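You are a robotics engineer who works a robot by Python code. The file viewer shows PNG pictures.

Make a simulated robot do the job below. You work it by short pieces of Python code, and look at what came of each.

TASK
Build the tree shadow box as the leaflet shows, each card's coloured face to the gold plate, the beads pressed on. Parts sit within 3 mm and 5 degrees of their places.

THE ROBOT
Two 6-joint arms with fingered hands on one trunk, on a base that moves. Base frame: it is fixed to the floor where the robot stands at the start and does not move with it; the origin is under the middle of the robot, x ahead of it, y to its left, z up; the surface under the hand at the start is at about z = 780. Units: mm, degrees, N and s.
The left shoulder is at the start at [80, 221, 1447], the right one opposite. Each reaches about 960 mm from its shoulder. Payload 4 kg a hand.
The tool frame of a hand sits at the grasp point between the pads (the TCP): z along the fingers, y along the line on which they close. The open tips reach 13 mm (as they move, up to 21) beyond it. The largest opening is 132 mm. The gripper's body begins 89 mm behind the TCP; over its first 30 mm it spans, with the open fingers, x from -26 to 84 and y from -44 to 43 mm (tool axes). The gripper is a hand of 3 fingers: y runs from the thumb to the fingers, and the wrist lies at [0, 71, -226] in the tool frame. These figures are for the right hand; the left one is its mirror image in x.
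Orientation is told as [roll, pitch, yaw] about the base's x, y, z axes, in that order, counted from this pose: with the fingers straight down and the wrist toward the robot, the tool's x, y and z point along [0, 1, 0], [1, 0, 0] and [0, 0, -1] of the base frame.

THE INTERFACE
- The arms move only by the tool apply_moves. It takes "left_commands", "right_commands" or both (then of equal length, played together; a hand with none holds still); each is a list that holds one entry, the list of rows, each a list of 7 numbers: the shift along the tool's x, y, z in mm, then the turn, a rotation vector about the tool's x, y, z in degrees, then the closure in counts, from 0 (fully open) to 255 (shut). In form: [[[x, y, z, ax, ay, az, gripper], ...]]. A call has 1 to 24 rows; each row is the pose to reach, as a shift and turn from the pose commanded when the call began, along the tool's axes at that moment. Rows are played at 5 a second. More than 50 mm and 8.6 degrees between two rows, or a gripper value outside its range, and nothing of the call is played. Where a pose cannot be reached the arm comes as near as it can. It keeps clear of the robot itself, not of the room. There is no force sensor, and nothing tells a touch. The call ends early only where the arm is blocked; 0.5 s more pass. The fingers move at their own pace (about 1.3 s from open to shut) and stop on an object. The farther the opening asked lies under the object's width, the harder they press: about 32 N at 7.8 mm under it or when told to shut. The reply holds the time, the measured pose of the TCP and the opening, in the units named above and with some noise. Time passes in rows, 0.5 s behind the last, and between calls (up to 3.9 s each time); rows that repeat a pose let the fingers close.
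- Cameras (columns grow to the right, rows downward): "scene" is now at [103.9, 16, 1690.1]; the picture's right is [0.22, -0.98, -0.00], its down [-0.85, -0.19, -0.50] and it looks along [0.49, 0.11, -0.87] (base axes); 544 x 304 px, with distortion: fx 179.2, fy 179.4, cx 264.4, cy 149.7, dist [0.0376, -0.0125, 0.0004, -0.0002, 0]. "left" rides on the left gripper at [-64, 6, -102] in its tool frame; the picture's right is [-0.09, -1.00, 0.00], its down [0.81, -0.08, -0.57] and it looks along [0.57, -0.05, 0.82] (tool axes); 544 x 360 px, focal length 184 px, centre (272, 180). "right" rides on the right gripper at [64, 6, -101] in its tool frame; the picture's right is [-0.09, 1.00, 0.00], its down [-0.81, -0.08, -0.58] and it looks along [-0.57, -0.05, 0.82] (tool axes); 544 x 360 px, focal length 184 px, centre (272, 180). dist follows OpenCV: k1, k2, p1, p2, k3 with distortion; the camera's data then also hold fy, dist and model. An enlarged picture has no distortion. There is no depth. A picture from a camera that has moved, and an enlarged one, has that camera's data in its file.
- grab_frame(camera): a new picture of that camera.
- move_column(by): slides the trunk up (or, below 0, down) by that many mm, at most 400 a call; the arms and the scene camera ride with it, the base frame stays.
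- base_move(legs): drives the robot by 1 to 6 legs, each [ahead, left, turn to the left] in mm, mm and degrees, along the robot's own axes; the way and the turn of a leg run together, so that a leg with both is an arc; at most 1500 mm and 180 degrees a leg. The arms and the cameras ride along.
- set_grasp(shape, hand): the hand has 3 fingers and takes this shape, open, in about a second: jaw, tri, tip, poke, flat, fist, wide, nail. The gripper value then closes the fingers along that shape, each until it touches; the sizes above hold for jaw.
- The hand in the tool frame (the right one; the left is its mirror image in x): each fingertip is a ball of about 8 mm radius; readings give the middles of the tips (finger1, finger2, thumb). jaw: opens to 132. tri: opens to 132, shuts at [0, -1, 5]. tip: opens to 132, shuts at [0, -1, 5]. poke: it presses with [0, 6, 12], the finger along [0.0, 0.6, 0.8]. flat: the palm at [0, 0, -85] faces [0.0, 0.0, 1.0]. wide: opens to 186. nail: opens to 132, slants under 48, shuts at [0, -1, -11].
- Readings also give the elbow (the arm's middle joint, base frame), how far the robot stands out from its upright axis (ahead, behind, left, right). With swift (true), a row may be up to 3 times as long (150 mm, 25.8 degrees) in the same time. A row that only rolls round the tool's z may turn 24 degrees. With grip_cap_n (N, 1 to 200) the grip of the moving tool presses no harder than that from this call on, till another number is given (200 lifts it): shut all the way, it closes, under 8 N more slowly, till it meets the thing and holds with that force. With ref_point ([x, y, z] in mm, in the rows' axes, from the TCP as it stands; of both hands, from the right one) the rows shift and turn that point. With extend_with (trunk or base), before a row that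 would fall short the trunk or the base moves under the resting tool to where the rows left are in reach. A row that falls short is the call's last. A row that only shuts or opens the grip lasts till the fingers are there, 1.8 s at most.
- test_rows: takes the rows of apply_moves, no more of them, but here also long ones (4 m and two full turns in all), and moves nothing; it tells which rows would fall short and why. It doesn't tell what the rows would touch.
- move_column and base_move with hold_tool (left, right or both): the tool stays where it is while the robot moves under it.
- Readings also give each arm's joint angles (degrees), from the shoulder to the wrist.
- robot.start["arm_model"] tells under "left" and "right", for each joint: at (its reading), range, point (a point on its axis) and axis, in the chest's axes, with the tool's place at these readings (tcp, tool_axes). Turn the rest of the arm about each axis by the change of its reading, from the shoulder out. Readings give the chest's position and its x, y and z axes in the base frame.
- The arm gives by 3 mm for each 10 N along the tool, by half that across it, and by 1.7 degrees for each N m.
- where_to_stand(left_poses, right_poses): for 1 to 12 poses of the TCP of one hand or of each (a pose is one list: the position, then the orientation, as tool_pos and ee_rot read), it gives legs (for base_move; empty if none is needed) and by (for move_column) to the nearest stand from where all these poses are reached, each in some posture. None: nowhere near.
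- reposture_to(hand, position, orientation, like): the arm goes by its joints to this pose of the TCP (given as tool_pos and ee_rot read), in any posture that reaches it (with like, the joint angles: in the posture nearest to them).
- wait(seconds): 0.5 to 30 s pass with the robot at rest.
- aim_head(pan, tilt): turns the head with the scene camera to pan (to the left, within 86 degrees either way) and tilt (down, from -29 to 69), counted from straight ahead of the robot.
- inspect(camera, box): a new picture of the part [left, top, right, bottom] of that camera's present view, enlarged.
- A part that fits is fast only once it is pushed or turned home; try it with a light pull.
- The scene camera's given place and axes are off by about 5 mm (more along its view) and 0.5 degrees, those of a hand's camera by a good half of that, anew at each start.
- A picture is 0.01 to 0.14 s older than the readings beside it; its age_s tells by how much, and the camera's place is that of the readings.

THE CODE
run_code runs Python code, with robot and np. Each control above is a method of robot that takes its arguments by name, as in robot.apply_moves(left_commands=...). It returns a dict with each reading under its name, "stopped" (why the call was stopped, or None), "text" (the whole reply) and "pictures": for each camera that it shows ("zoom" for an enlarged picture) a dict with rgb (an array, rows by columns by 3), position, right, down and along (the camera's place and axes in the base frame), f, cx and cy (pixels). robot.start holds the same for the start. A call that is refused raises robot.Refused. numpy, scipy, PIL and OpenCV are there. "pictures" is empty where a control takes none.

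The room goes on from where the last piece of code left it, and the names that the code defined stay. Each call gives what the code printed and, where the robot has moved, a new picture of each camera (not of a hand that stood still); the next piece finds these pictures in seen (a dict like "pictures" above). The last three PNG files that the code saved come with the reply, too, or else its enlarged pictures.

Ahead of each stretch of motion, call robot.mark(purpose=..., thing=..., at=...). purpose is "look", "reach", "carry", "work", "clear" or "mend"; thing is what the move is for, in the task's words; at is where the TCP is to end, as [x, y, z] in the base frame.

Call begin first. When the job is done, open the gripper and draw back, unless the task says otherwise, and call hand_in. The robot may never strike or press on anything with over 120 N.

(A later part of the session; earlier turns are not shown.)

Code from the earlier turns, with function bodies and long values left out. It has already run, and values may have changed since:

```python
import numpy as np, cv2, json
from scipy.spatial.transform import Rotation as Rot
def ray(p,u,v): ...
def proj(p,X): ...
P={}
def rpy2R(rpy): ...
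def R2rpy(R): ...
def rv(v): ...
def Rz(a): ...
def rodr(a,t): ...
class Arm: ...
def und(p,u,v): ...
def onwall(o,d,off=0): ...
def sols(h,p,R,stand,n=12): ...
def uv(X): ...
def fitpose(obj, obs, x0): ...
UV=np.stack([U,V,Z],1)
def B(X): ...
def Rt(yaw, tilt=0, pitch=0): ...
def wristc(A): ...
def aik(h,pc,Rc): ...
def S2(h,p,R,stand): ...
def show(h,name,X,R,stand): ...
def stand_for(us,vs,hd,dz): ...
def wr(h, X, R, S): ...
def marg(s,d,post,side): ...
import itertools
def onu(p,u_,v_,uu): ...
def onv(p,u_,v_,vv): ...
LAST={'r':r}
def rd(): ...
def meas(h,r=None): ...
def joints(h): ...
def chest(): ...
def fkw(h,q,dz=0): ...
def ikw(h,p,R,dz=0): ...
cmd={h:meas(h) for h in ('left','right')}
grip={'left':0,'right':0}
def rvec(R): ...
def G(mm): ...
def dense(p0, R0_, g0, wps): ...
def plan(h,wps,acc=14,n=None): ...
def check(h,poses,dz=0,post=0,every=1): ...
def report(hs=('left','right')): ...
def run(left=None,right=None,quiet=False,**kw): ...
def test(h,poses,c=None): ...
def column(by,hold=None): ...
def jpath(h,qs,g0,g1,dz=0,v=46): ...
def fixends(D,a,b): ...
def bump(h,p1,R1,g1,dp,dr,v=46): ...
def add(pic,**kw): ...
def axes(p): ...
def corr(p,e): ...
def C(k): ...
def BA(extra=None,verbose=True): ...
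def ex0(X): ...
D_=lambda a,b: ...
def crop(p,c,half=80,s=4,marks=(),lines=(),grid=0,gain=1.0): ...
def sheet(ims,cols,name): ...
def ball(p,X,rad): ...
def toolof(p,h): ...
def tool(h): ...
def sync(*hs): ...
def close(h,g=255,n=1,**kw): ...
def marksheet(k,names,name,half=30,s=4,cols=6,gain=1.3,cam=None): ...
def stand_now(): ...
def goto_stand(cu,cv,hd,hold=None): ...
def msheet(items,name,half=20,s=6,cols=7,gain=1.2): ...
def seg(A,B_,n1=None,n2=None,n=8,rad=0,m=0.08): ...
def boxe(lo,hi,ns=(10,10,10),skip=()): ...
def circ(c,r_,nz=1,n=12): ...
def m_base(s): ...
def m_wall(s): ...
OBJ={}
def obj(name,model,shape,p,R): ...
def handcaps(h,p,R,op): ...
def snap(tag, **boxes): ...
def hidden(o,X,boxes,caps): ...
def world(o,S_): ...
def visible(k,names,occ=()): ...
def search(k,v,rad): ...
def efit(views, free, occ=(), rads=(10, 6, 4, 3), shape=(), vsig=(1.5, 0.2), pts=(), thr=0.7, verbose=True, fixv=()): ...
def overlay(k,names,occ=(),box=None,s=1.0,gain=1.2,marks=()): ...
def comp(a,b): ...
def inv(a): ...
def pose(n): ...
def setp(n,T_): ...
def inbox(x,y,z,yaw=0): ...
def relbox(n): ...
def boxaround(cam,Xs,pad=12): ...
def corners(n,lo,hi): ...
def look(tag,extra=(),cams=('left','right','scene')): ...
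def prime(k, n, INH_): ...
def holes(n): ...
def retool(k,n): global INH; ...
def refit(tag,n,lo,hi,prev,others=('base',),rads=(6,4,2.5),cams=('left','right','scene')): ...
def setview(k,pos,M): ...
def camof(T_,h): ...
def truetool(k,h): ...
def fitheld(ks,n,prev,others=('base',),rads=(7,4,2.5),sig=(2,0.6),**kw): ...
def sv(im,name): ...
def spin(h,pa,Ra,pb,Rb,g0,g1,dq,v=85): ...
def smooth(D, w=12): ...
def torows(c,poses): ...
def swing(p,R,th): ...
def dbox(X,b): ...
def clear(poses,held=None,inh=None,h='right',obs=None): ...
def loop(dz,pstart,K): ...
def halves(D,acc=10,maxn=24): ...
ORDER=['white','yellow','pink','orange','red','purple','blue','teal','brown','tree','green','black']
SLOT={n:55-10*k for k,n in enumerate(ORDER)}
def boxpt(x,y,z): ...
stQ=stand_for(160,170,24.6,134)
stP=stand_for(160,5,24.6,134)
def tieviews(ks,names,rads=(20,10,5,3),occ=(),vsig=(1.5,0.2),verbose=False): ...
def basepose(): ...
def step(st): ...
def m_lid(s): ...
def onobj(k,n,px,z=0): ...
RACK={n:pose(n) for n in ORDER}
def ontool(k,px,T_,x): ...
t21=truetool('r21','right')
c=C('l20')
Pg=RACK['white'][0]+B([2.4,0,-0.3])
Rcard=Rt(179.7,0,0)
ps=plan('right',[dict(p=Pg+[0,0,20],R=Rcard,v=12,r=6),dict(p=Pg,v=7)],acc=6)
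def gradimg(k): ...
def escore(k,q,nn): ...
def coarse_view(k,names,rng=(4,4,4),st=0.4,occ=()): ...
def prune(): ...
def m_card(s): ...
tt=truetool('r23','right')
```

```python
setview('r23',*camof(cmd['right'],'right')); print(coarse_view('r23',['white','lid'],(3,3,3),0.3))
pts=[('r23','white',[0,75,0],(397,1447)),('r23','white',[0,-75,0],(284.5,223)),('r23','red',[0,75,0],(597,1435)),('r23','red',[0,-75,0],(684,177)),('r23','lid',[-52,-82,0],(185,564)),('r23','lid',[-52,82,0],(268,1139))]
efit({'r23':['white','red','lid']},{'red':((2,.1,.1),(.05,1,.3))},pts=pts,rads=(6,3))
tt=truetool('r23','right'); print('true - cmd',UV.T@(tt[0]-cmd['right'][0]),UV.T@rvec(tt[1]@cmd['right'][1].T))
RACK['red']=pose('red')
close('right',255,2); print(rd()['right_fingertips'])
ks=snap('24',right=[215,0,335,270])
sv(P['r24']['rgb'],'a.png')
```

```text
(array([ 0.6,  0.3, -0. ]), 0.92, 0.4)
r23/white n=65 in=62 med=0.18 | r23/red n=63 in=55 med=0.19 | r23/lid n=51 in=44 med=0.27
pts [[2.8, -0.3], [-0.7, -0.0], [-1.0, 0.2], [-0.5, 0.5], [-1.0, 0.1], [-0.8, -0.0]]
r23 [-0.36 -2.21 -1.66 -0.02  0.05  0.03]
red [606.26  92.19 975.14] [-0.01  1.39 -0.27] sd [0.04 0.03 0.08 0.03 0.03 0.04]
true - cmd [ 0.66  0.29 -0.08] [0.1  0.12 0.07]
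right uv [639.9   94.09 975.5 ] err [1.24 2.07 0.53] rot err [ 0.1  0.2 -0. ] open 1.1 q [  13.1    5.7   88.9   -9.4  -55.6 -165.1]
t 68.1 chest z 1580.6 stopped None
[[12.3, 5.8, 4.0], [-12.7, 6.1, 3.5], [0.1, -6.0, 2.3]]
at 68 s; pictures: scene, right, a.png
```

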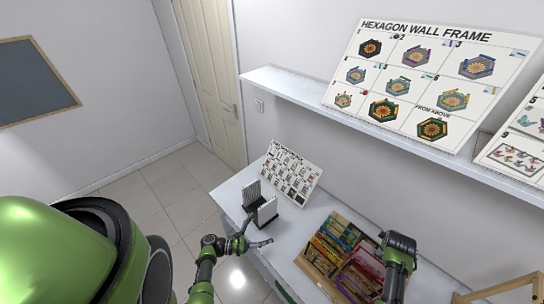

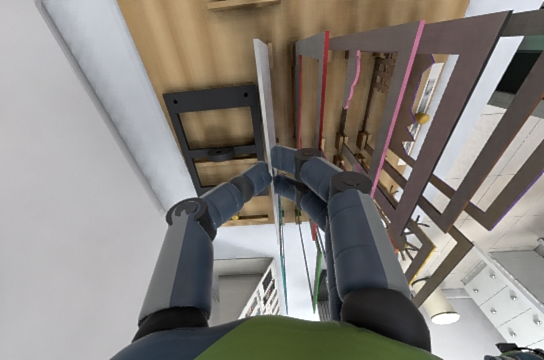

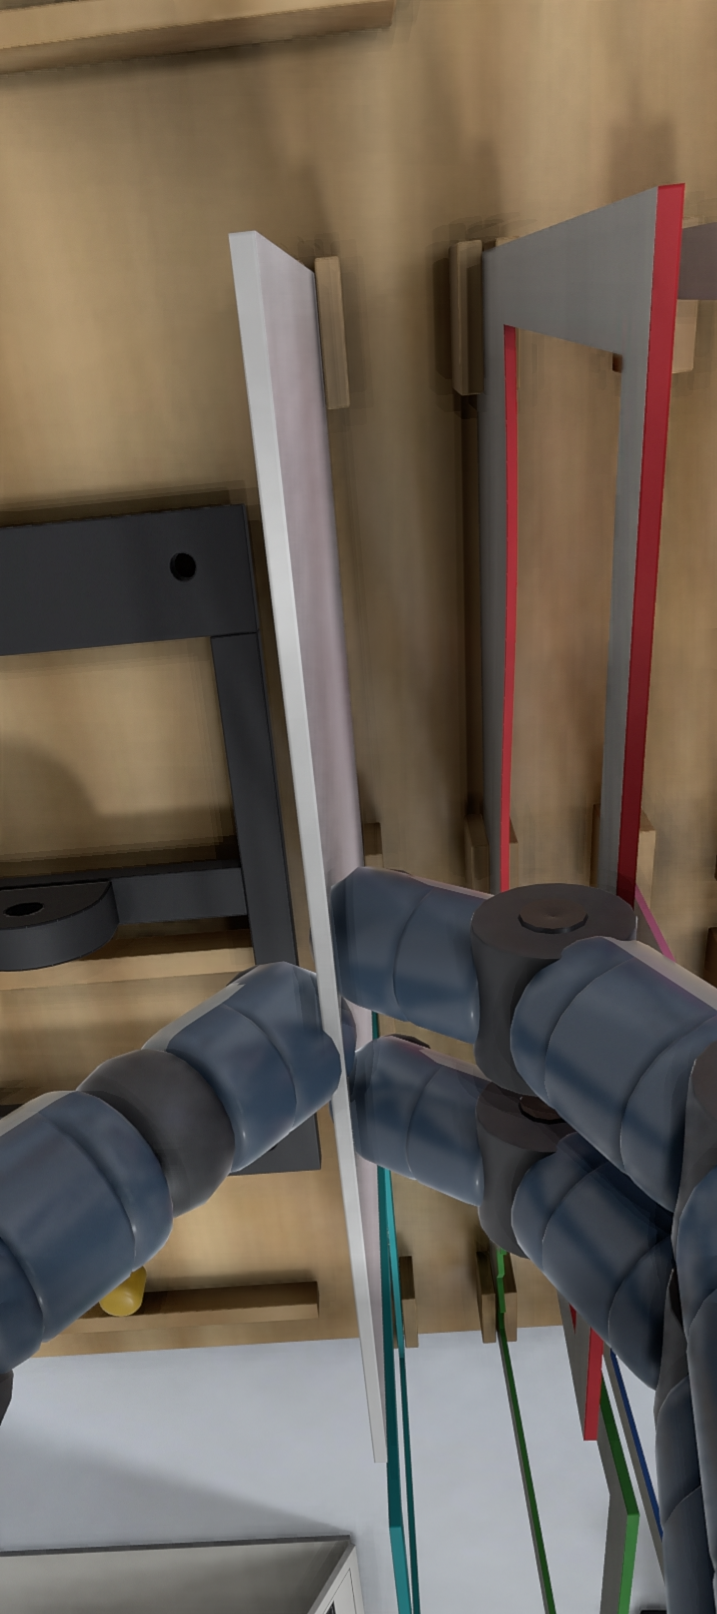

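```python
print(P['r24']['rgb'].shape, P['r24']['f'])
sv(overlay('r24',['white','red','teal','lid'],s=0.8),'a.png')
print(uv(cmd['right'][0]),grip)
```

```text
(1614, 717, 3) 1101.9
[638.66  92.02 974.97] {'left': np.float64(0.0), 'right': 255}
at 68 s; pictures: a.png
```

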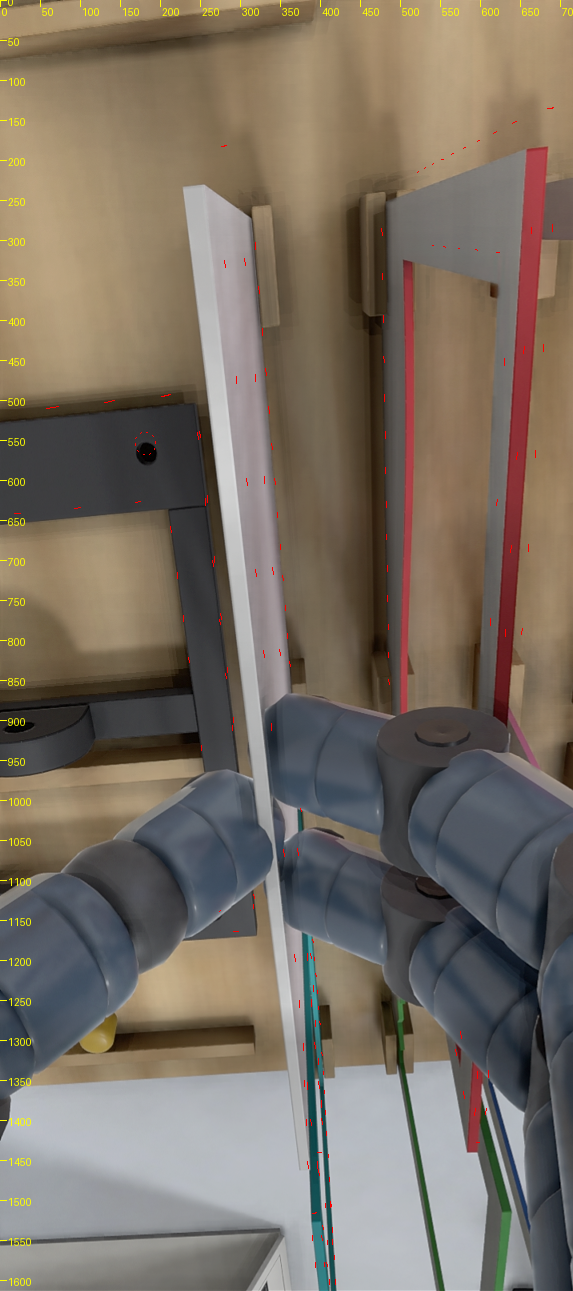

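```python
tieviews(['r24'],['lid','teal','green'],occ=['white','red'],rads=(12,6,3))
tt=truetool('r24','right'); print(uv(tt[0]),UV.T@(tt[0]-cmd['right'][0]),UV.T@rvec(tt[1]@cmd['right'][1].T))
efit({'r24':['white']},{'white':([4,2,.3],[.5,1.5,2])},pts=[('r24','white',(0,-75,0),(243,233)),('r24','white',(0,75,0),(380,1461))],rads=(5,3),fixv=['r24'])
I_=comp(inv(tt),pose('white')); print(I_[0],Rot.from_matrix(I_[1]).as_euler('xyz',degrees=True))
sv(overlay('r24',['white','teal','lid'],s=0.8),'a.png')
print(rd()['text'] if 'text' in rd() else rd())
```

```text
[639.72  95.04 972.12] [ 1.05  3.02 -2.85] [0.21 0.24 0.14]
r24/white n=58 in=56 med=0.29
pts [[-1.5, -1.3], [0.6, 1.0]]
r24 [-0.58 -1.27  2.05 -0.14  0.12 -0.01]
white [639.71  95.1  975.21] [-0.21  0.21 -0.24] sd [0.03 0.03 0.27 0.22 0.03 0.03]
[-0.07  0.02 -3.09] [179.58   0.03 -89.92]
time: 68.1
left_tool_pos: [454.0, 429.0, 1011.5]
left_ee_rot: [-90.0, -0.1, 68.1]
left_opening: 131.9
left_shape: jaw
left_fingertips: [[-12.1, 73.5, 5.3], [12.2, 74.6, 4.3], [-0.4, -75.0, 3.9]]
left_joint angles: [31.7, -8.8, 0.0, 70.9, 83.2, -102.5, -28.7]
left_elbow: [56.7, 387.2, 1204.9]
right_tool_pos: [643.2, -68.0, 975.5]
right_ee_rot: [-0.1, -0.2, 165.3]
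right_opening: 1.1
right_shape: jaw
right_fingertips: [[12.3, 5.8, 4.0], [-12.7, 6.1, 3.5], [0.1, -6.0, 2.3]]
right_joint angles: [13.1, 5.7, 0.0, 88.9, -9.4, -55.6, -165.1]
right_elbow: [230.4, -40.0, 1213.4]
right joints allow a turn about the tool's z of: [120.0, 0.0]
trunk travel left (down, up): [-834.0, 6.0]
robot x, y, heading: [39.0, 170.0, 10.5]
stands out: [608.0, 290.0, 413.0, 427.0]
chest position: [38.5, 168.8, 1580.6]
chest axes: [[0.9829, 0.184, -0.0017], [-0.184, 0.9829, 0.0001], [0.0016, 0.0002, 1.0]]
head pan, tilt: [20.0, 42.0]
at 68 s; pictures: a.png
```

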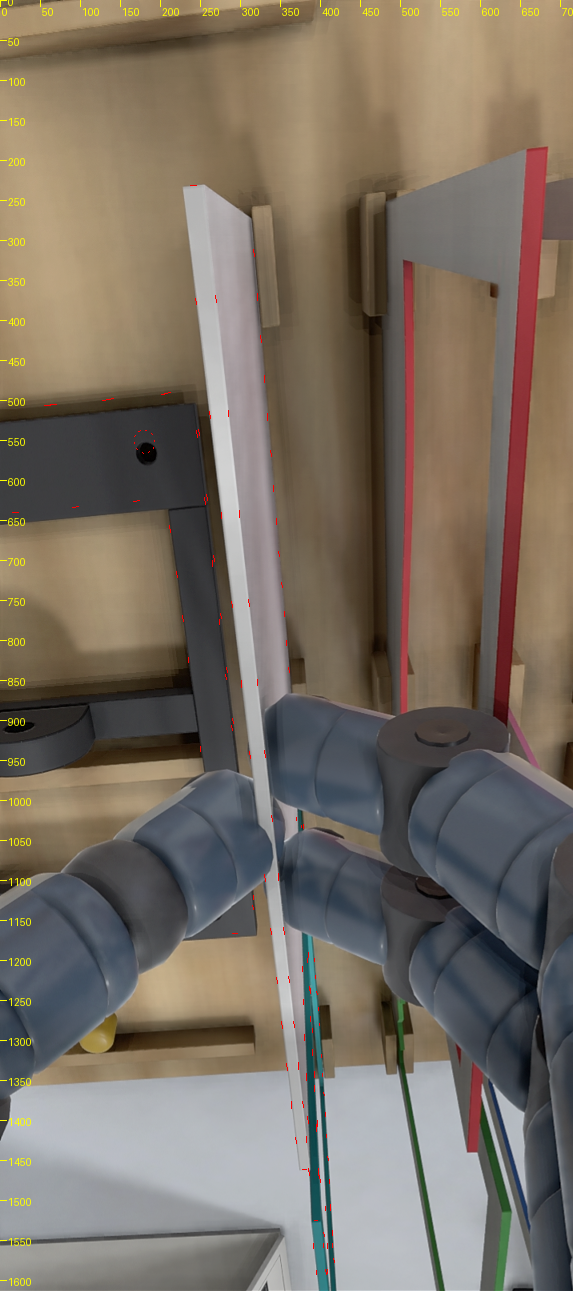

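```python
T0=(cmd['right'][0]+UV@np.array([0.66,0.29,-0.08]),cmd['right'][1])
setview('r24',*camof(T0,'right')); setp('white',RACK['white'])
efit({'r24':['white']},{'white':([5,5,5],[3,3,3])},pts=[('r24','white',(0,-75,0),(243,233)),('r24','white',(0,75,0),(380,1461))],rads=(5,3),fixv=['r24'])
I_=comp(inv(T0),pose('white')); print(I_[0],Rot.from_matrix(I_[1]).as_euler('xyz',degrees=True))
sv(overlay('r24',['white','teal','lid'],s=0.8),'a.png')
```

```text
r24/white n=60 in=52 med=0.33
pts [[-1.4, -1.3], [0.5, 0.9]]
r24 [ 0.21 -1.5  -1.79  0.05 -0.17 -0.05]
white [639.34  92.35 977.61] [-0.13 -0.35 -0.37] sd [0.09 0.13 1.44 1.16 0.03 0.07]
[-0.04 -0.01 -2.72] [179.87   0.35 -89.93]
at 68 s; pictures: a.png
```

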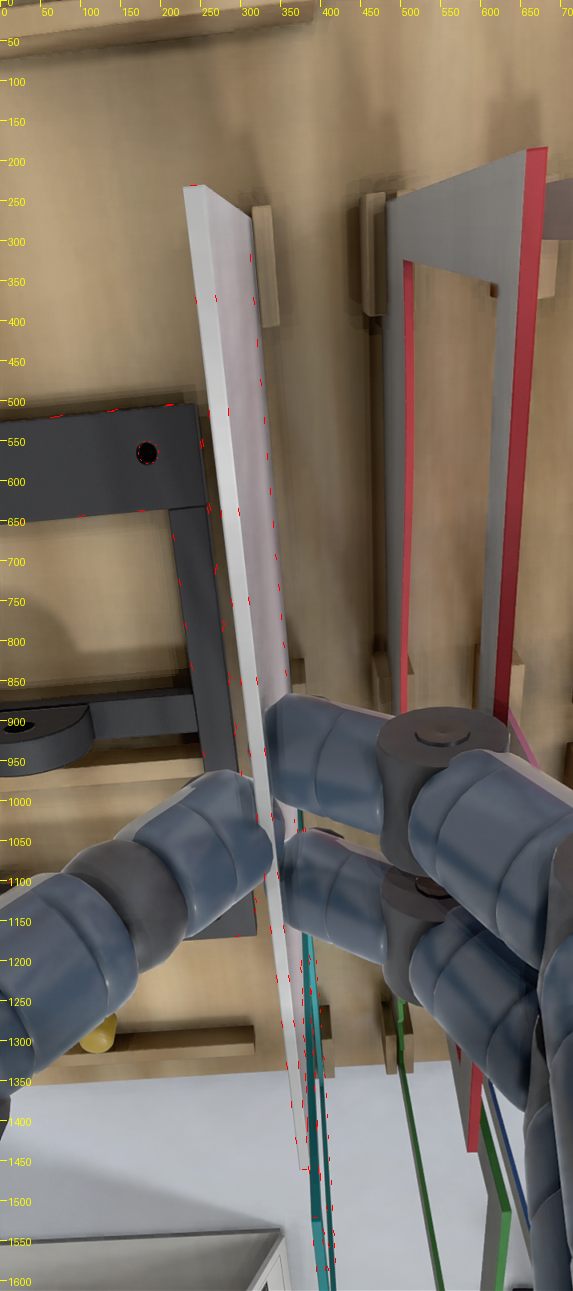

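```python
cmd['right']=T0; INH=comp(inv(T0),pose('white'))
p0=uv(cmd['right'][0])
ps=plan('right',[dict(p=B([p0[0],p0[1],p0[2]+16]),v=10,r=3),dict(p=B([p0[0],p0[1],1025]),v=25)],acc=10)
print(len(ps)); test('right',ps)
robot.mark(purpose='carry',thing='white card',at=[float(x) for x in B([525,678,1005])])
run(right=ps)
print(rd()['right_fingertips'])
ks=snap('25',right=[200,20,330,300])
setview('r25',*camof(cmd['right'],'right')); setp('white',comp(cmd['right'],INH))
sv(overlay('r25',['white','red','teal','lid'],s=0.8),'a.png')
```

```text
5
every row is in reach
right fingertips at the last pose, as now bent (base frame): [[633.0, -80.0, 1021.0], [640.0, -56.0, 1021.0], [648.0, -71.0, 1023.0]]
right uv [ 641.1    92.23 1023.8 ] err [ 1.78 -0.08 -1.2 ] rot err [ 0.1  0.1 -0. ] open 1.6 q [  13.1    5.9   96.8   -8.6  -63.6 -166.7]
t 69.5 chest z 1580.6 stopped None
[[12.3, 5.8, 4.0], [-12.7, 6.1, 3.5], [0.1, -6.0, 2.3]]
at 70 s; pictures: scene, right, a.png
```

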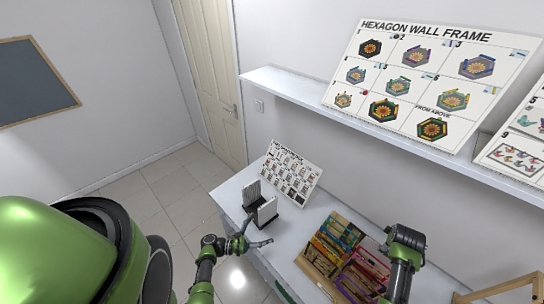

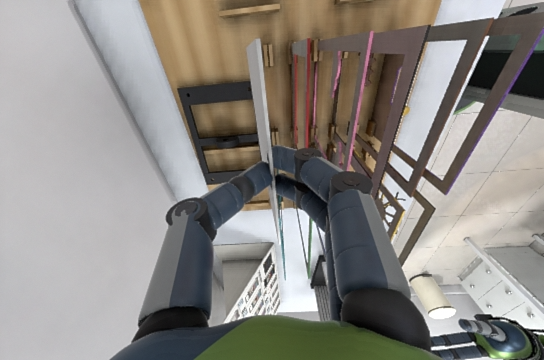

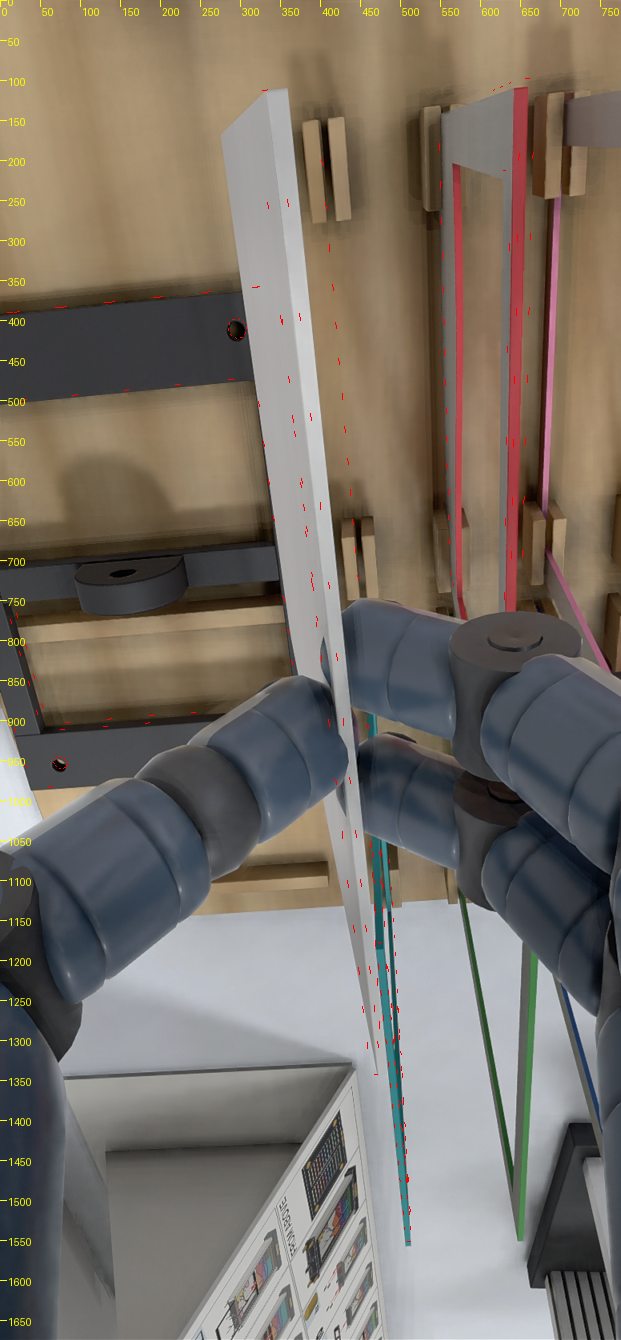

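```python
setp('white',comp(cmd['right'],INH))
efit({'r25':['white']},{'white':([3,3,3],[3,10,3])},pts=[('r25','white',(0,-75,0),(347,110)),('r25','white',(0,75,0),(470,1342)),('r25','white',(1,-75,-190),(277,170))],rads=(5,3),fixv=['r25'])
I_=comp(inv(cmd['right']),pose('white')); print(I_[0],Rot.from_matrix(I_[1]).as_euler('xyz',degrees=True))
sv(overlay('r25',['white'],s=0.8),'a.png')
print(uv(corners('white',(0,-75,-190),(0,75,0))[0]))
```

```text
r25/white n=51 in=21 med=1.27
pts [[0.6, 0.7], [1.5, 0.4], [0.4, -0.1]]
r25 [ 0.83 -0.13 -2.67  0.03  0.02 -0.06]
white [ 638.65   92.3  1027.3 ] [ 0.14 -8.04 -0.77] sd [0.06 0.02 0.17 0.05 0.03 0.05]
[ 0.01  0.67 -2.3 ] [-179.86    8.04  -89.53]
[664.26  17.41 838.99]
at 70 s; pictures: a.png
```

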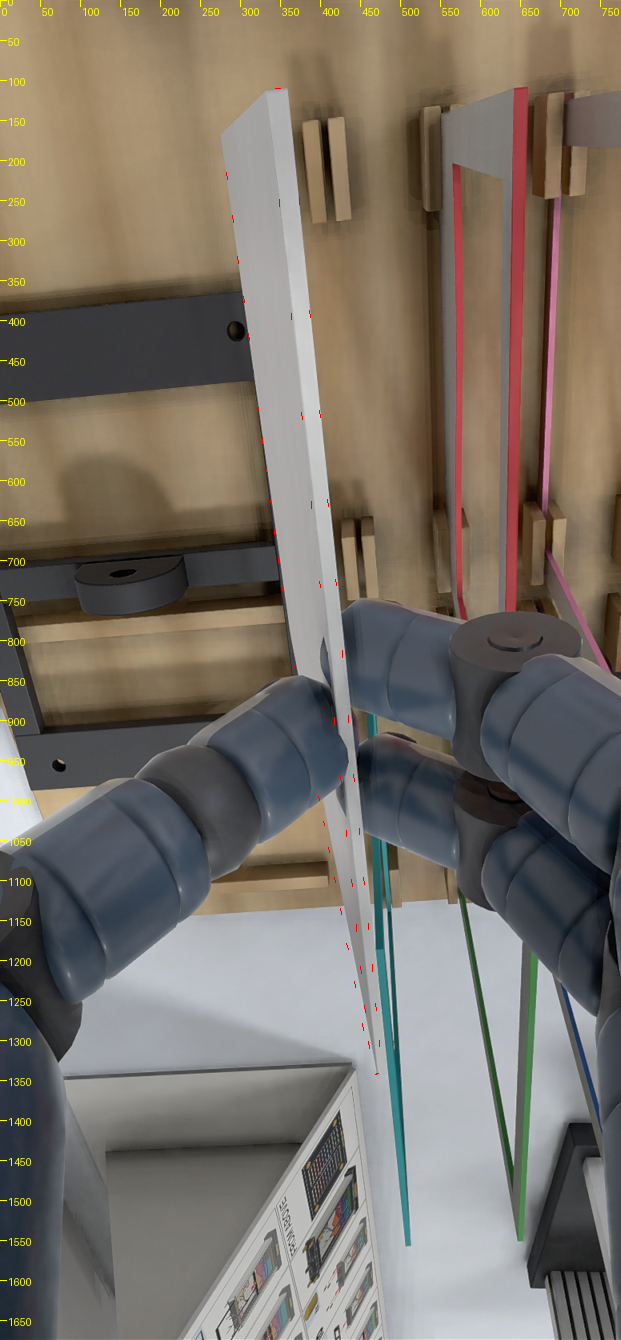

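```python
INH=comp(inv(cmd['right']),pose('white'))
def cardpose(u_,v_,z_,yaw): return comp((B([u_,v_,z_]),UV@Rz(yaw)),inv(INH))
for nm,X,yaw,st in [('lift',(635,95,1120),-2,stP),('lift',(620,110,1180),-4,stP),('mid',(560,300,1207),-6,stP),('left',(520,500,1207),-6.7,stP),('boxhi',(525,678,1207),-6.7,stQ),('box',(525,678,1187),-6.7,stQ),('boxlo',(525,678,1005),-6.7,stQ),('fronthi',(416,690,1207),-6.7,stQ),('frontlo',(416,690,1005),-6.7,stQ)]:
    T_=cardpose(*X,yaw)
    try: show('right',nm,uv(T_[0]),T_[1],stand_for(*st,0) if len(st)==3 else st)
    except Exception as e: print(e)
print(stP,stQ)
```

```text
lift      [ 635   95 1118] d=502 [([13, 13, 104, -7, -86, -168], 3), ([13, 13, 104, 173, 86, 12], -9)]
lift      [ 620  110 1178] d=468 [([10, 16, 111, -10, -97, -166], 6), ([10, 16, 111, 170, 97, 14], -7)]
mid       [ 560  300 1205] d=491 [([-15, 23, 106, -23, -104, -146], 10), ([-15, 23, 106, 157, 104, 34], 6)]
left      [ 520  500 1205] d=611 [([-33, 40, 76, -29, -100, -126], 15), ([-33, 40, 76, 151, 100, 54], 12)]
boxhi     [ 525  678 1205] d=625 [([-33, 42, 72, -29, -98, -125], 17), ([-33, 42, 72, 151, 98, 55], 12)]
box       [ 525  678 1185] d=629 [([-33, 41, 70, -28, -96, -123], 19), ([-33, 41, 70, 152, 96, 57], 12)]
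boxlo     [ 525  678 1003] d=699 [([-33, 41, 40, -30, -69, -108], 38), ([-33, 41, 40, 150, 69, 72], 14)]
fronthi   [ 416  690 1205] d=586 [([-43, 36, 83, -32, -107, -119], 8), ([-43, 36, 83, 148, 107, 61], 8)]
frontlo   [ 416  690 1003] d=665 [([-43, 31, 58, -31, -80, -103], 34), ([-43, 31, 58, 149, 80, 77], 14)]
(np.float64(-4.736943813314156), np.float64(172.63871671857007), 24.6, 134) (np.float64(-4.736943813314156), np.float64(337.6387167185701), 24.6, 134)
at 70 s; pictures: none, as the robot has not moved
```

```python
SX,SY=-0.45,-0.35
def slotpose(n,z,dx=0,dy=0): return inbox(SLOT[n]+SX+dx,SY+dy,z)
def W_(T_,**kw): t=comp(T_,inv(INH)); return dict(p=t[0],R=t[1],**kw)
def cardT(u_,v_,z_,yaw): return (B([u_,v_,z_]),UV@Rz(yaw))
s_=uv(slotpose('white',407)[0]); print(s_)
ps=plan('right',[W_(cardT(636,93,1192,-4),r=25),W_(cardT(s_[0],s_[1]-165,1208,-6.71))])
print(len(ps)); 
def safe(h,ps):
    k=int(np.ceil(len(ps)/24)); t=robot.test_rows(**{h+'_commands':[torows(cmd[h],ps[::-1][::k][::-1])]})['text']
    if not t.startswith('every'): raise Exception(t)
safe('right',ps)
CARDPTS=np.array([[0,y,z] for y in (-75,-40,0,40,75) for z in (0,-190)],float)
clear(ps[5:],CARDPTS,INH)
run(right=ps); step(stQ)
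```

```text
[ 524.68  677.43 1207.14]
17
{'cards': (26, 0), 'leaf': (138, 6), 'rods': (10, 11), 'shelf': (31, 0), 'bracket': (93, 0)}
right uv [ 524.46  512.74 1205.7 ] err [-0.56  0.34  0.07] rot err [-0.12  0.07 -0.12] open 1.5 q [ -32.4   42.    73.4  -28.8  -98.8 -125. ]
t 74.3 chest z 1581.6 stopped None
stand [-13.5 336.3  24.9] None t 76.7
right uv [ 522.28  676.85 1207.8 ] err [0.3  2.2  2.17] rot err [-0.02  0.06 -0.13] open 1.5 q [ -32.4   42.1   73.3  -28.7  -98.8 -125. ]
t 76.7 chest z 1581.9 stopped None
at 77 s; pictures: scene, right, left
```

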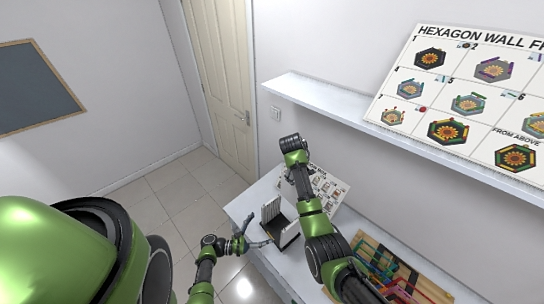

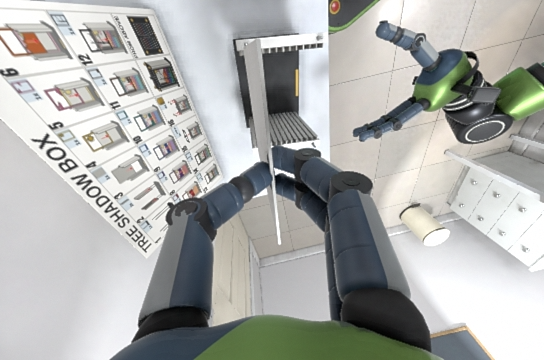

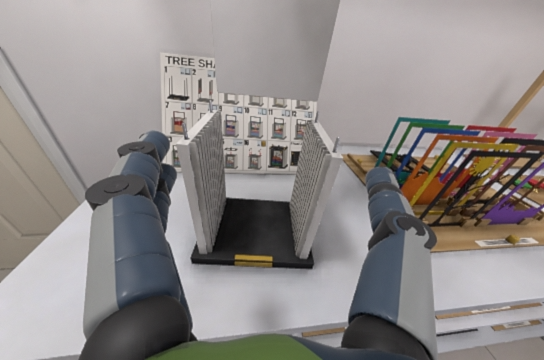

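```python
prune()
setp('white',comp(cmd['right'],INH))
ks=look('26',corners('white',(-1,-75,-190),(1,75,-120)),cams=('left','scene'))
ks+=snap('26',right=[200,20,335,260])
import time; t0=time.time()
for k in ks: print(k,coarse_view(k,['base','wL','wR'],occ=['white']))
tieviews(ks,['base','wL','wR'],occ=['white'],rads=(8,4,3),verbose=True)
tt=truetool('r26','right'); print('tool',UV.T@(tt[0]-cmd['right'][0]),UV.T@rvec(tt[1]@cmd['right'][1].T)); setp('white',comp(tt,INH))
print(time.time()-t0)
sv(overlay('l26',['base','wL','wR','white'],s=1.1),'a.png');sv(overlay('r26',['base','wL','wR','white'],s=1.1),'b.png');sv(overlay('s26',['base','wL','wR','white'],s=1.5),'c.png')
```

```text
l26 (array([-1.2, -0.4,  1.6]), 0.81, 0.33)
s26 (array([ 2.4,  0.8, -3.2]), 0.83, 0.62)
r26 (array([-1.6, -2. ,  0.8]), 0.83, 0.37)
l26/base n=30 in=30 med=0.33 | l26/wL n=130 in=119 med=0.34 | l26/wR n=131 in=117 med=0.21 | s26/base n=32 in=26 med=0.33 | s26/wL n=129 in=123 med=0.14 | s26/wR n=98 in=94 med=0.29 | r26/base n=32 in=20 med=0.65 | r26/wL n=81 in=69 med=0.37 | r26/wR n=52 in=38 med=0.48
l26 [ 0.3  -0.14 -1.69  0.11  0.06 -0.06]
s26 [ 1.24  0.26  1.98  0.01 -0.05 -0.09]
r26 [ 0.37 -1.83 -2.6  -0.11  0.11  0.  ]
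tool [-0.34  1.17  0.91] [-0.01  0.05  0.13]
3.8642876148223877
at 77 s; pictures: a.png, b.png, c.png
```

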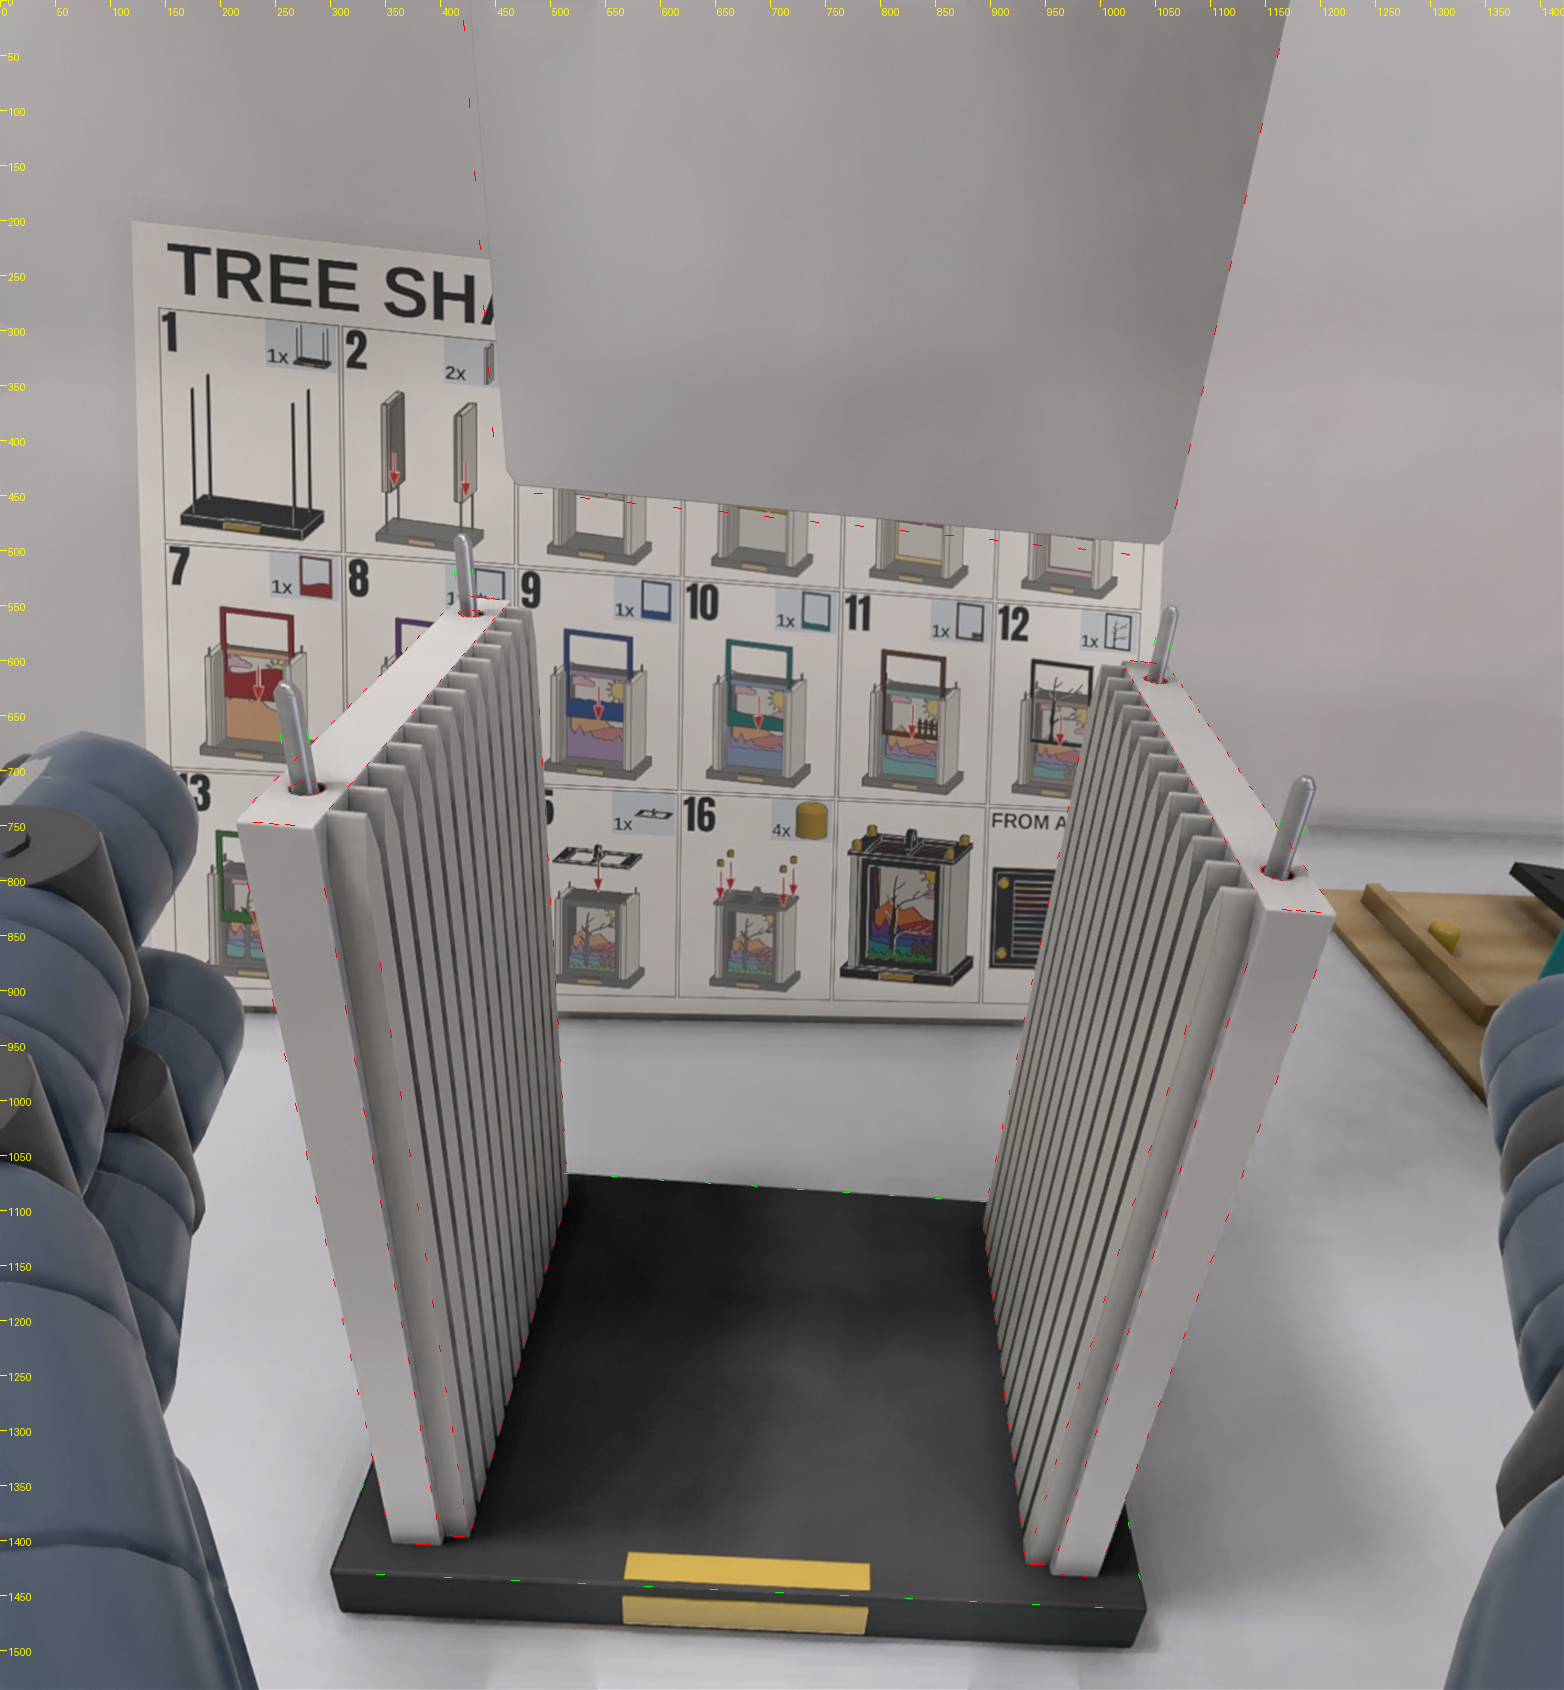

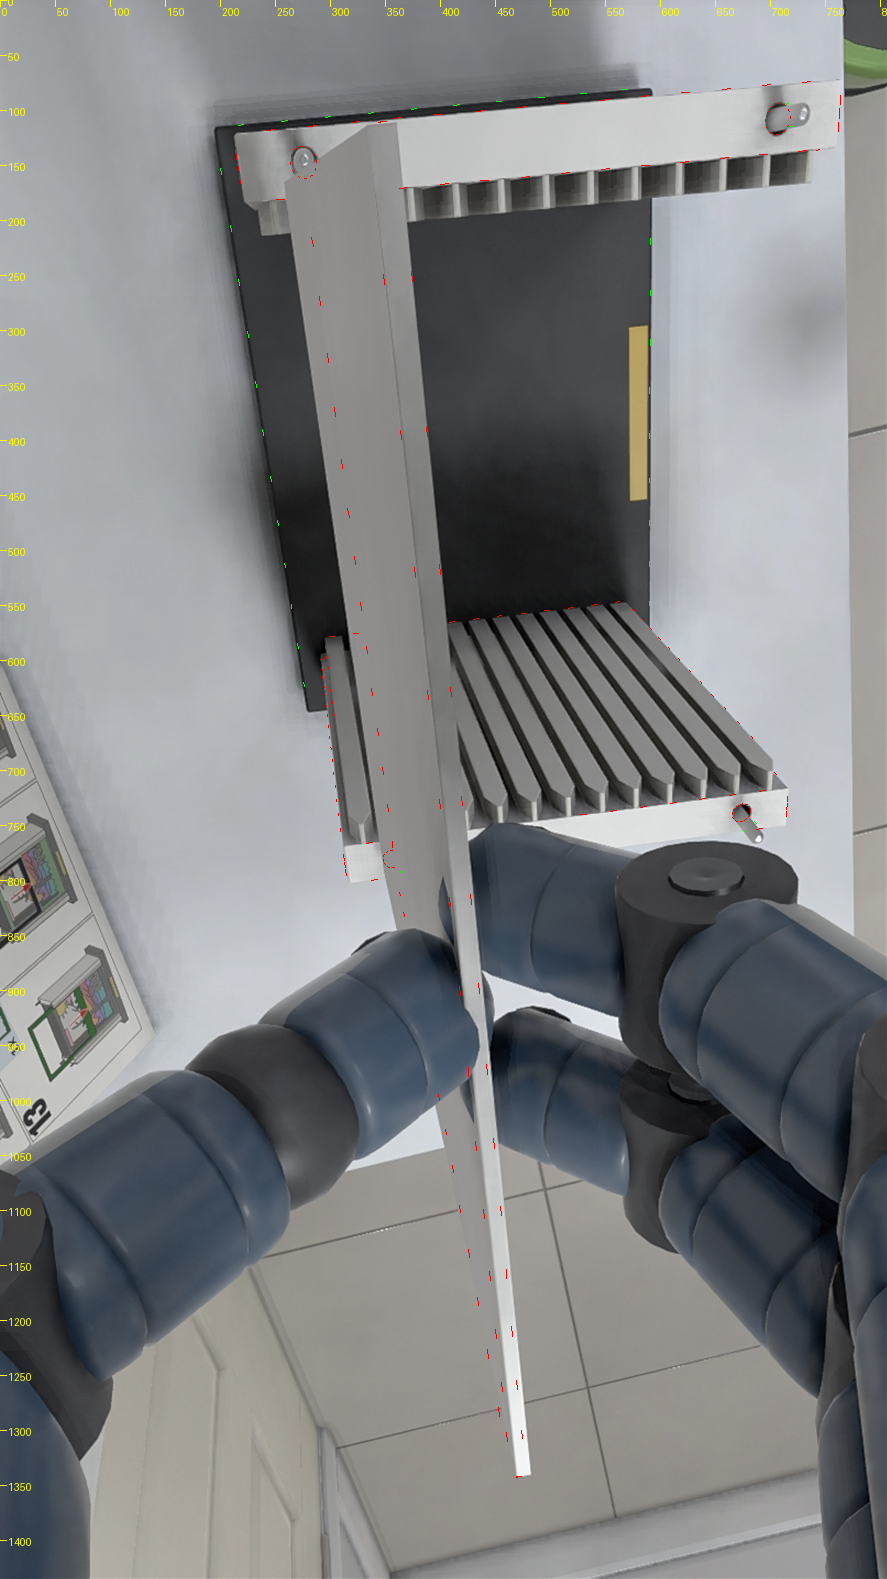

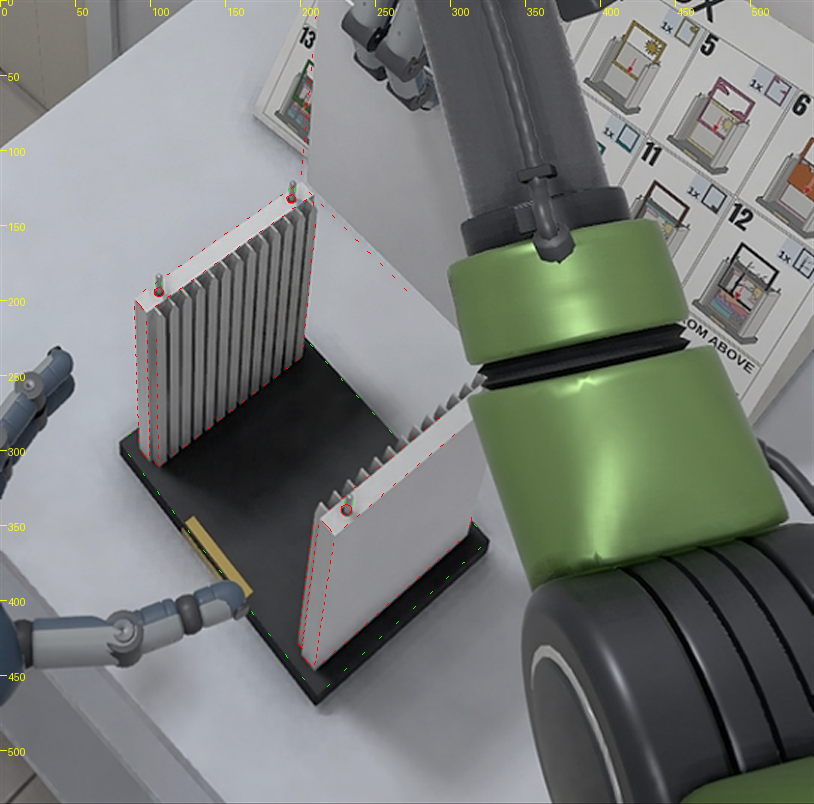

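```python
efit({k:['white'] for k in ks},{'white':([2,2,2],[1,3,1])},occ=['base','wL','wR'],rads=(20,14,8,4),fixv=ks,thr=0.3)
efit({k:['base','wL','wR','white'] for k in ks},{'white':([2,2,2],[1,3,1])},rads=(4,3),shape=[('white','H'),('white','w')],thr=0.3)
tt=truetool('r26','right'); I_=comp(inv(tt),pose('white')); print(I_[0],Rot.from_matrix(I_[1]).as_euler('xyz',degrees=True)); print(relbox('white'))
def cardrep(n):
    Tb=inv(pose('base')); s=OBJ[n]['shape']; o=OBJ[n]
    c={nm:Tb[0]+Tb[1]@(o['p']+o['R']@np.array(X,float))-[SLOT[n]+SX,SY,0] for nm,X in dict(botL=(0,s['w'],-s['H']),botR=(0,-s['w'],-s['H']),top=(0,0,0)).items()}
    print(n,{k:np.round(v,2).tolist() for k,v in c.items()},'angles',relbox(n)[1])
cardrep('white')
a=overlay('l26',['white'],box=(400,300,1200,700),s=1.5); b=overlay('r26',['white'],box=(150,50,550,450),s=1.5); c=overlay('s26',['white'],box=(100,0,400,300),s=2)
sv(a,'a.png'); sv(np.hstack([b,c]),'b.png')
```

```text
l26/white n=29 in=10 med=1.81 | s26/white n=20 in=19 med=0.17 | r26/white n=65 in=64 med=0.22
l26 [ 0.3  -0.14 -1.69  0.11  0.06 -0.06]
s26 [ 1.24  0.26  1.98  0.01 -0.05 -0.09]
r26 [ 0.37 -1.83 -2.6  -0.11  0.11  0.  ]
white [ 521.01  675.81 1209.42] [-0.34 -1.2  -6.16] sd [0.02 0.02 0.08 0.04 0.02 0.03]
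l26/base n=30 in=30 med=0.33 | l26/wL n=132 in=121 med=0.34 | l26/wR n=131 in=117 med=0.21 | l26/white n=29 in=25 med=0.53 | s26/base n=32 in=26 med=0.33 | s26/wL n=132 in=127 med=0.14 | s26/wR n=98 in=95 med=0.29 | s26/white n=20 in=19 med=0.16 | r26/base n=33 in=21 med=0.77 | r26/wL n=78 in=69 med=0.35 | r26/wR n=53 in=42 med=0.52 | r26/white n=64 in=62 med=0.15
l26 [ 0.31 -0.14 -1.7   0.11  0.05 -0.05]
s26 [ 1.37  0.15  1.84  0.01 -0.05 -0.07]
r26 [ 0.39 -1.7  -2.57 -0.09  0.11  0.  ]
white [ 521.01  675.78 1209.53] [-0.33 -1.19 -6.16] sd [0.19 0.16 0.23 0.06 0.04 0.04]
{('white', 'H'): (np.float64(189.48), np.float64(0.25)), ('white', 'w'): (np.float64(74.87), np.float64(0.09))}
[ 0.21  1.03 -2.84] [179.79   9.29 -89.86]
(array([ 51.09,  -2.41, 409.39]), array([-0.33, -1.19,  0.55]))
white {'botL': [-0.21, 71.74, 219.52], 'botR': [1.21, -78.0, 220.39], 'top': [-3.46, -2.06, 409.39]} angles [-0.33 -1.19  0.55]
at 77 s; pictures: a.png, b.png
```

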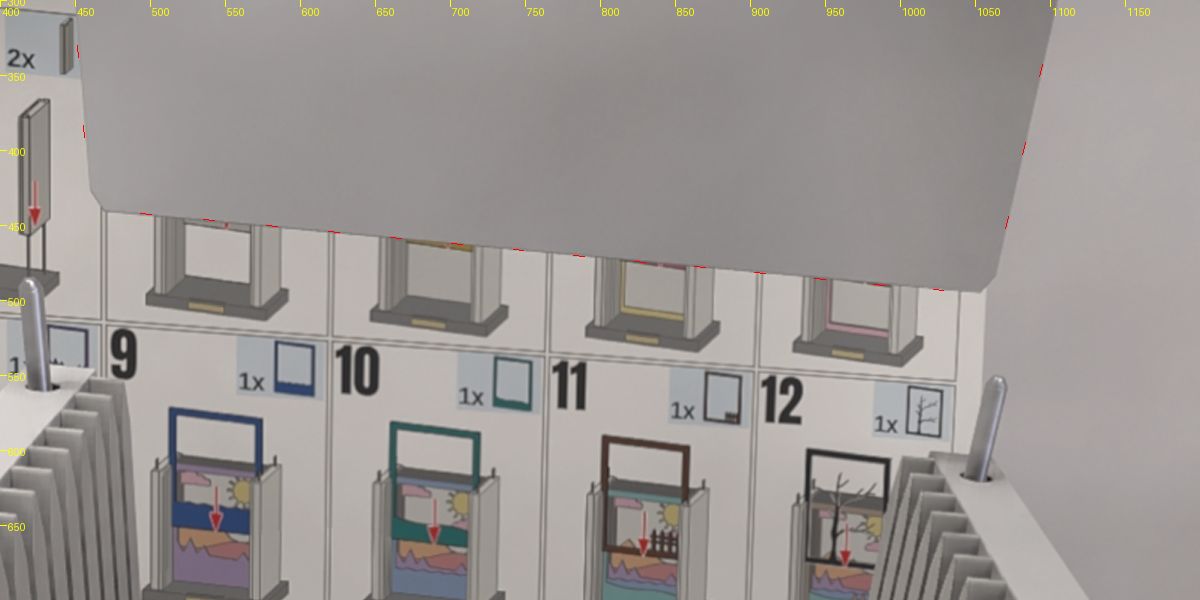

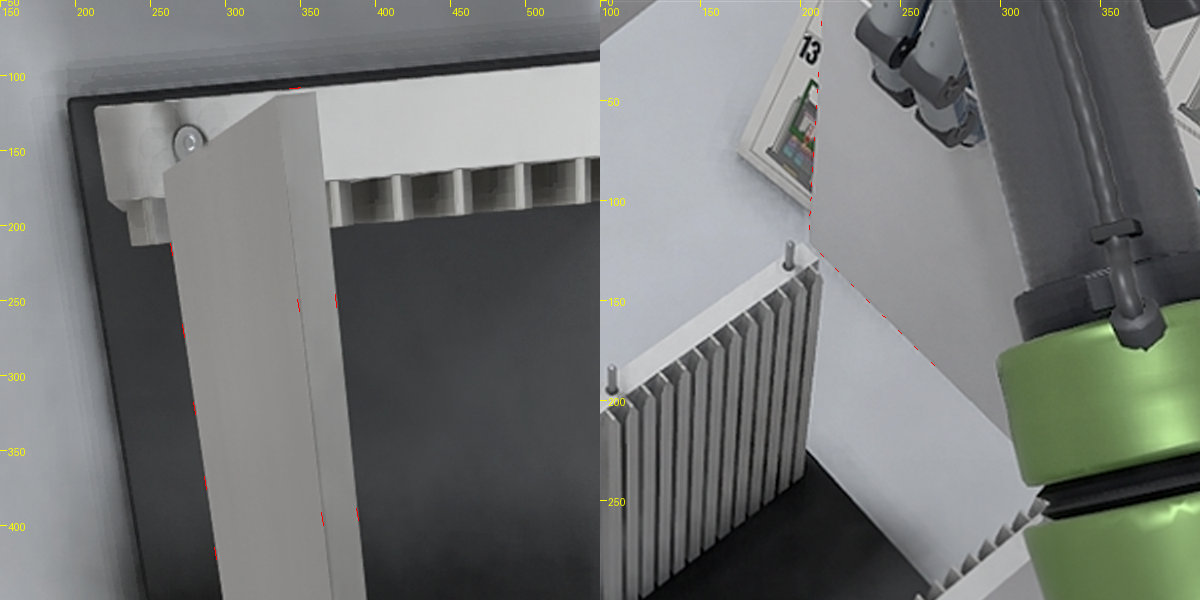

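```python
for n in ORDER: OBJ[n]['shape'].update(H=189.8,w=74.9)
retool('r26','white')
def entry(n,zb,dx=0,dy=0):
    # card as it now hangs, shifted so that the middle of its lower edge is over the slot at height zb
    o=OBJ[n]; b=o['p']+o['R']@np.array([0,0,-o['shape']['H']]); return (o['p']+slotpose(n,zb,dx,dy)[0]-b,o['R'])
def final(n,zb): return slotpose(n,zb+OBJ[n]['shape']['H'])
ps=plan('right',[W_(entry('white',200),v=12,r=4),W_(entry('white',172),v=6)],acc=6)
print(len(ps)); safe('right',ps); run(right=ps)
def measure(tag,n,others,rads=(8,4,3),sig=([2,2,2],[1,2,1]),rbox=[200,20,335,260],top=None):
    prune(); setp(n,comp(cmd['right'],INH))
    ks=look(tag,corners(n,(-1,-75,-190),(1,75,-120)) if top is None else top,cams=('left','scene'))+snap(tag,right=rbox)
    setview('r'+tag,*camof(cmd['right'],'right'))
    for k in ks: print(k,coarse_view(k,others,occ=[n]),end=' ')
    print()
    tieviews(ks,others,occ=[n],rads=(8,4,3))
    tt=truetool('r'+tag,'right'); print('tool',UV.T@(tt[0]-cmd['right'][0]),UV.T@rvec(tt[1]@cmd['right'][1].T)); setp(n,comp(tt,INH))
    efit({k:[n] for k in ks},{n:sig},occ=others,rads=rads,fixv=ks,thr=0.3,verbose=False)
    efit({k:list(others)+[n] for k in ks},{n:sig},rads=(3,),thr=0.3,verbose=False)
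    print(' | '.join('%s/%s %d/%d %.2f'%(m[0][0],m[1],(np.abs(e)<1).sum(),len(e),np.median(np.abs(e))) for m,e in LAST['M'] if len(e)))
    tt=truetool('r'+tag,'right'); I_=comp(inv(tt),pose(n)); print('inh',I_[0],Rot.from_matrix(I_[1]).as_euler('xyz',degrees=True)); cardrep(n)
    return ks
ks=measure('27','white',['base','wL','wR'])
def pics(tag,n,others=(),half=(420,230)):
    ims=[]
    for k,X,h_,s in (('l',boxpt(SLOT[n],0,190),half,1.6),('r',boxpt(SLOT[n],0,190),(200,480),0.9),('s',boxpt(SLOT[n],0,190),(200,200),2.16)):
        q=proj(C(k+tag),X)[0]; ims.append(overlay(k+tag,[n]+list(others),box=(q[0]-h_[0],q[1]-h_[1],q[0]+h_[0],q[1]+h_[1]),s=s))
    lo=np.hstack([i[:860] for i in ims[1:]]); Wd=max(lo.shape[1],ims[0].shape[1]); pad=lambda i:np.pad(i,((0,0),(0,Wd-i.shape[1]),(0,0)))
    sv(np.vstack([pad(ims[0]),pad(lo)]),'a.png')
pics('27','white')
```

```text
tool vs cmd [-0.33  1.26  0.94] [-0.02  0.05  0.13] inh [ 0.21  1.03 -2.84]
8
right uv [ 524.43  682.15 1158.1 ] err [ 2.92  3.07 -0.84] rot err [-0.09  0.01 -0.24] open 1.3 q [ -32.6   40.3   68.2  -28.5  -92.9 -121.6]
t 78.7 chest z 1581.1 stopped None
l27 (array([0.4, 1.2, 0.8]), 0.79, 0.33) s27 (array([ 2.4,  0.8, -2.8]), 0.83, 0.62) r27 (array([-0. ,  1.2, -0.8]), 0.84, 0.36) 
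tool [ 0.49  1.66 -0.34] [-0.16  0.04 -0.04]
l/base 29/30 0.26 | l/wL 121/129 0.38 | l/wR 120/131 0.25 | l/white 24/28 0.28 | s/base 25/30 0.32 | s/wL 116/125 0.12 | s/wR 91/94 0.26 | s/white 20/22 0.11 | r/base 12/21 0.87 | r/wL 56/56 0.45 | r/wR 56/70 0.35 | r/white 62/63 0.15
inh [-0.02  0.92 -2.74] [179.52   9.22 -89.64]
white {'botL': [-0.29, 75.3, 170.65], 'botR': [0.46, -74.49, 172.74], 'top': [-3.65, 3.04, 361.44]} angles [-0.8  -1.12  0.3 ]
at 79 s; pictures: scene, right, a.png
```

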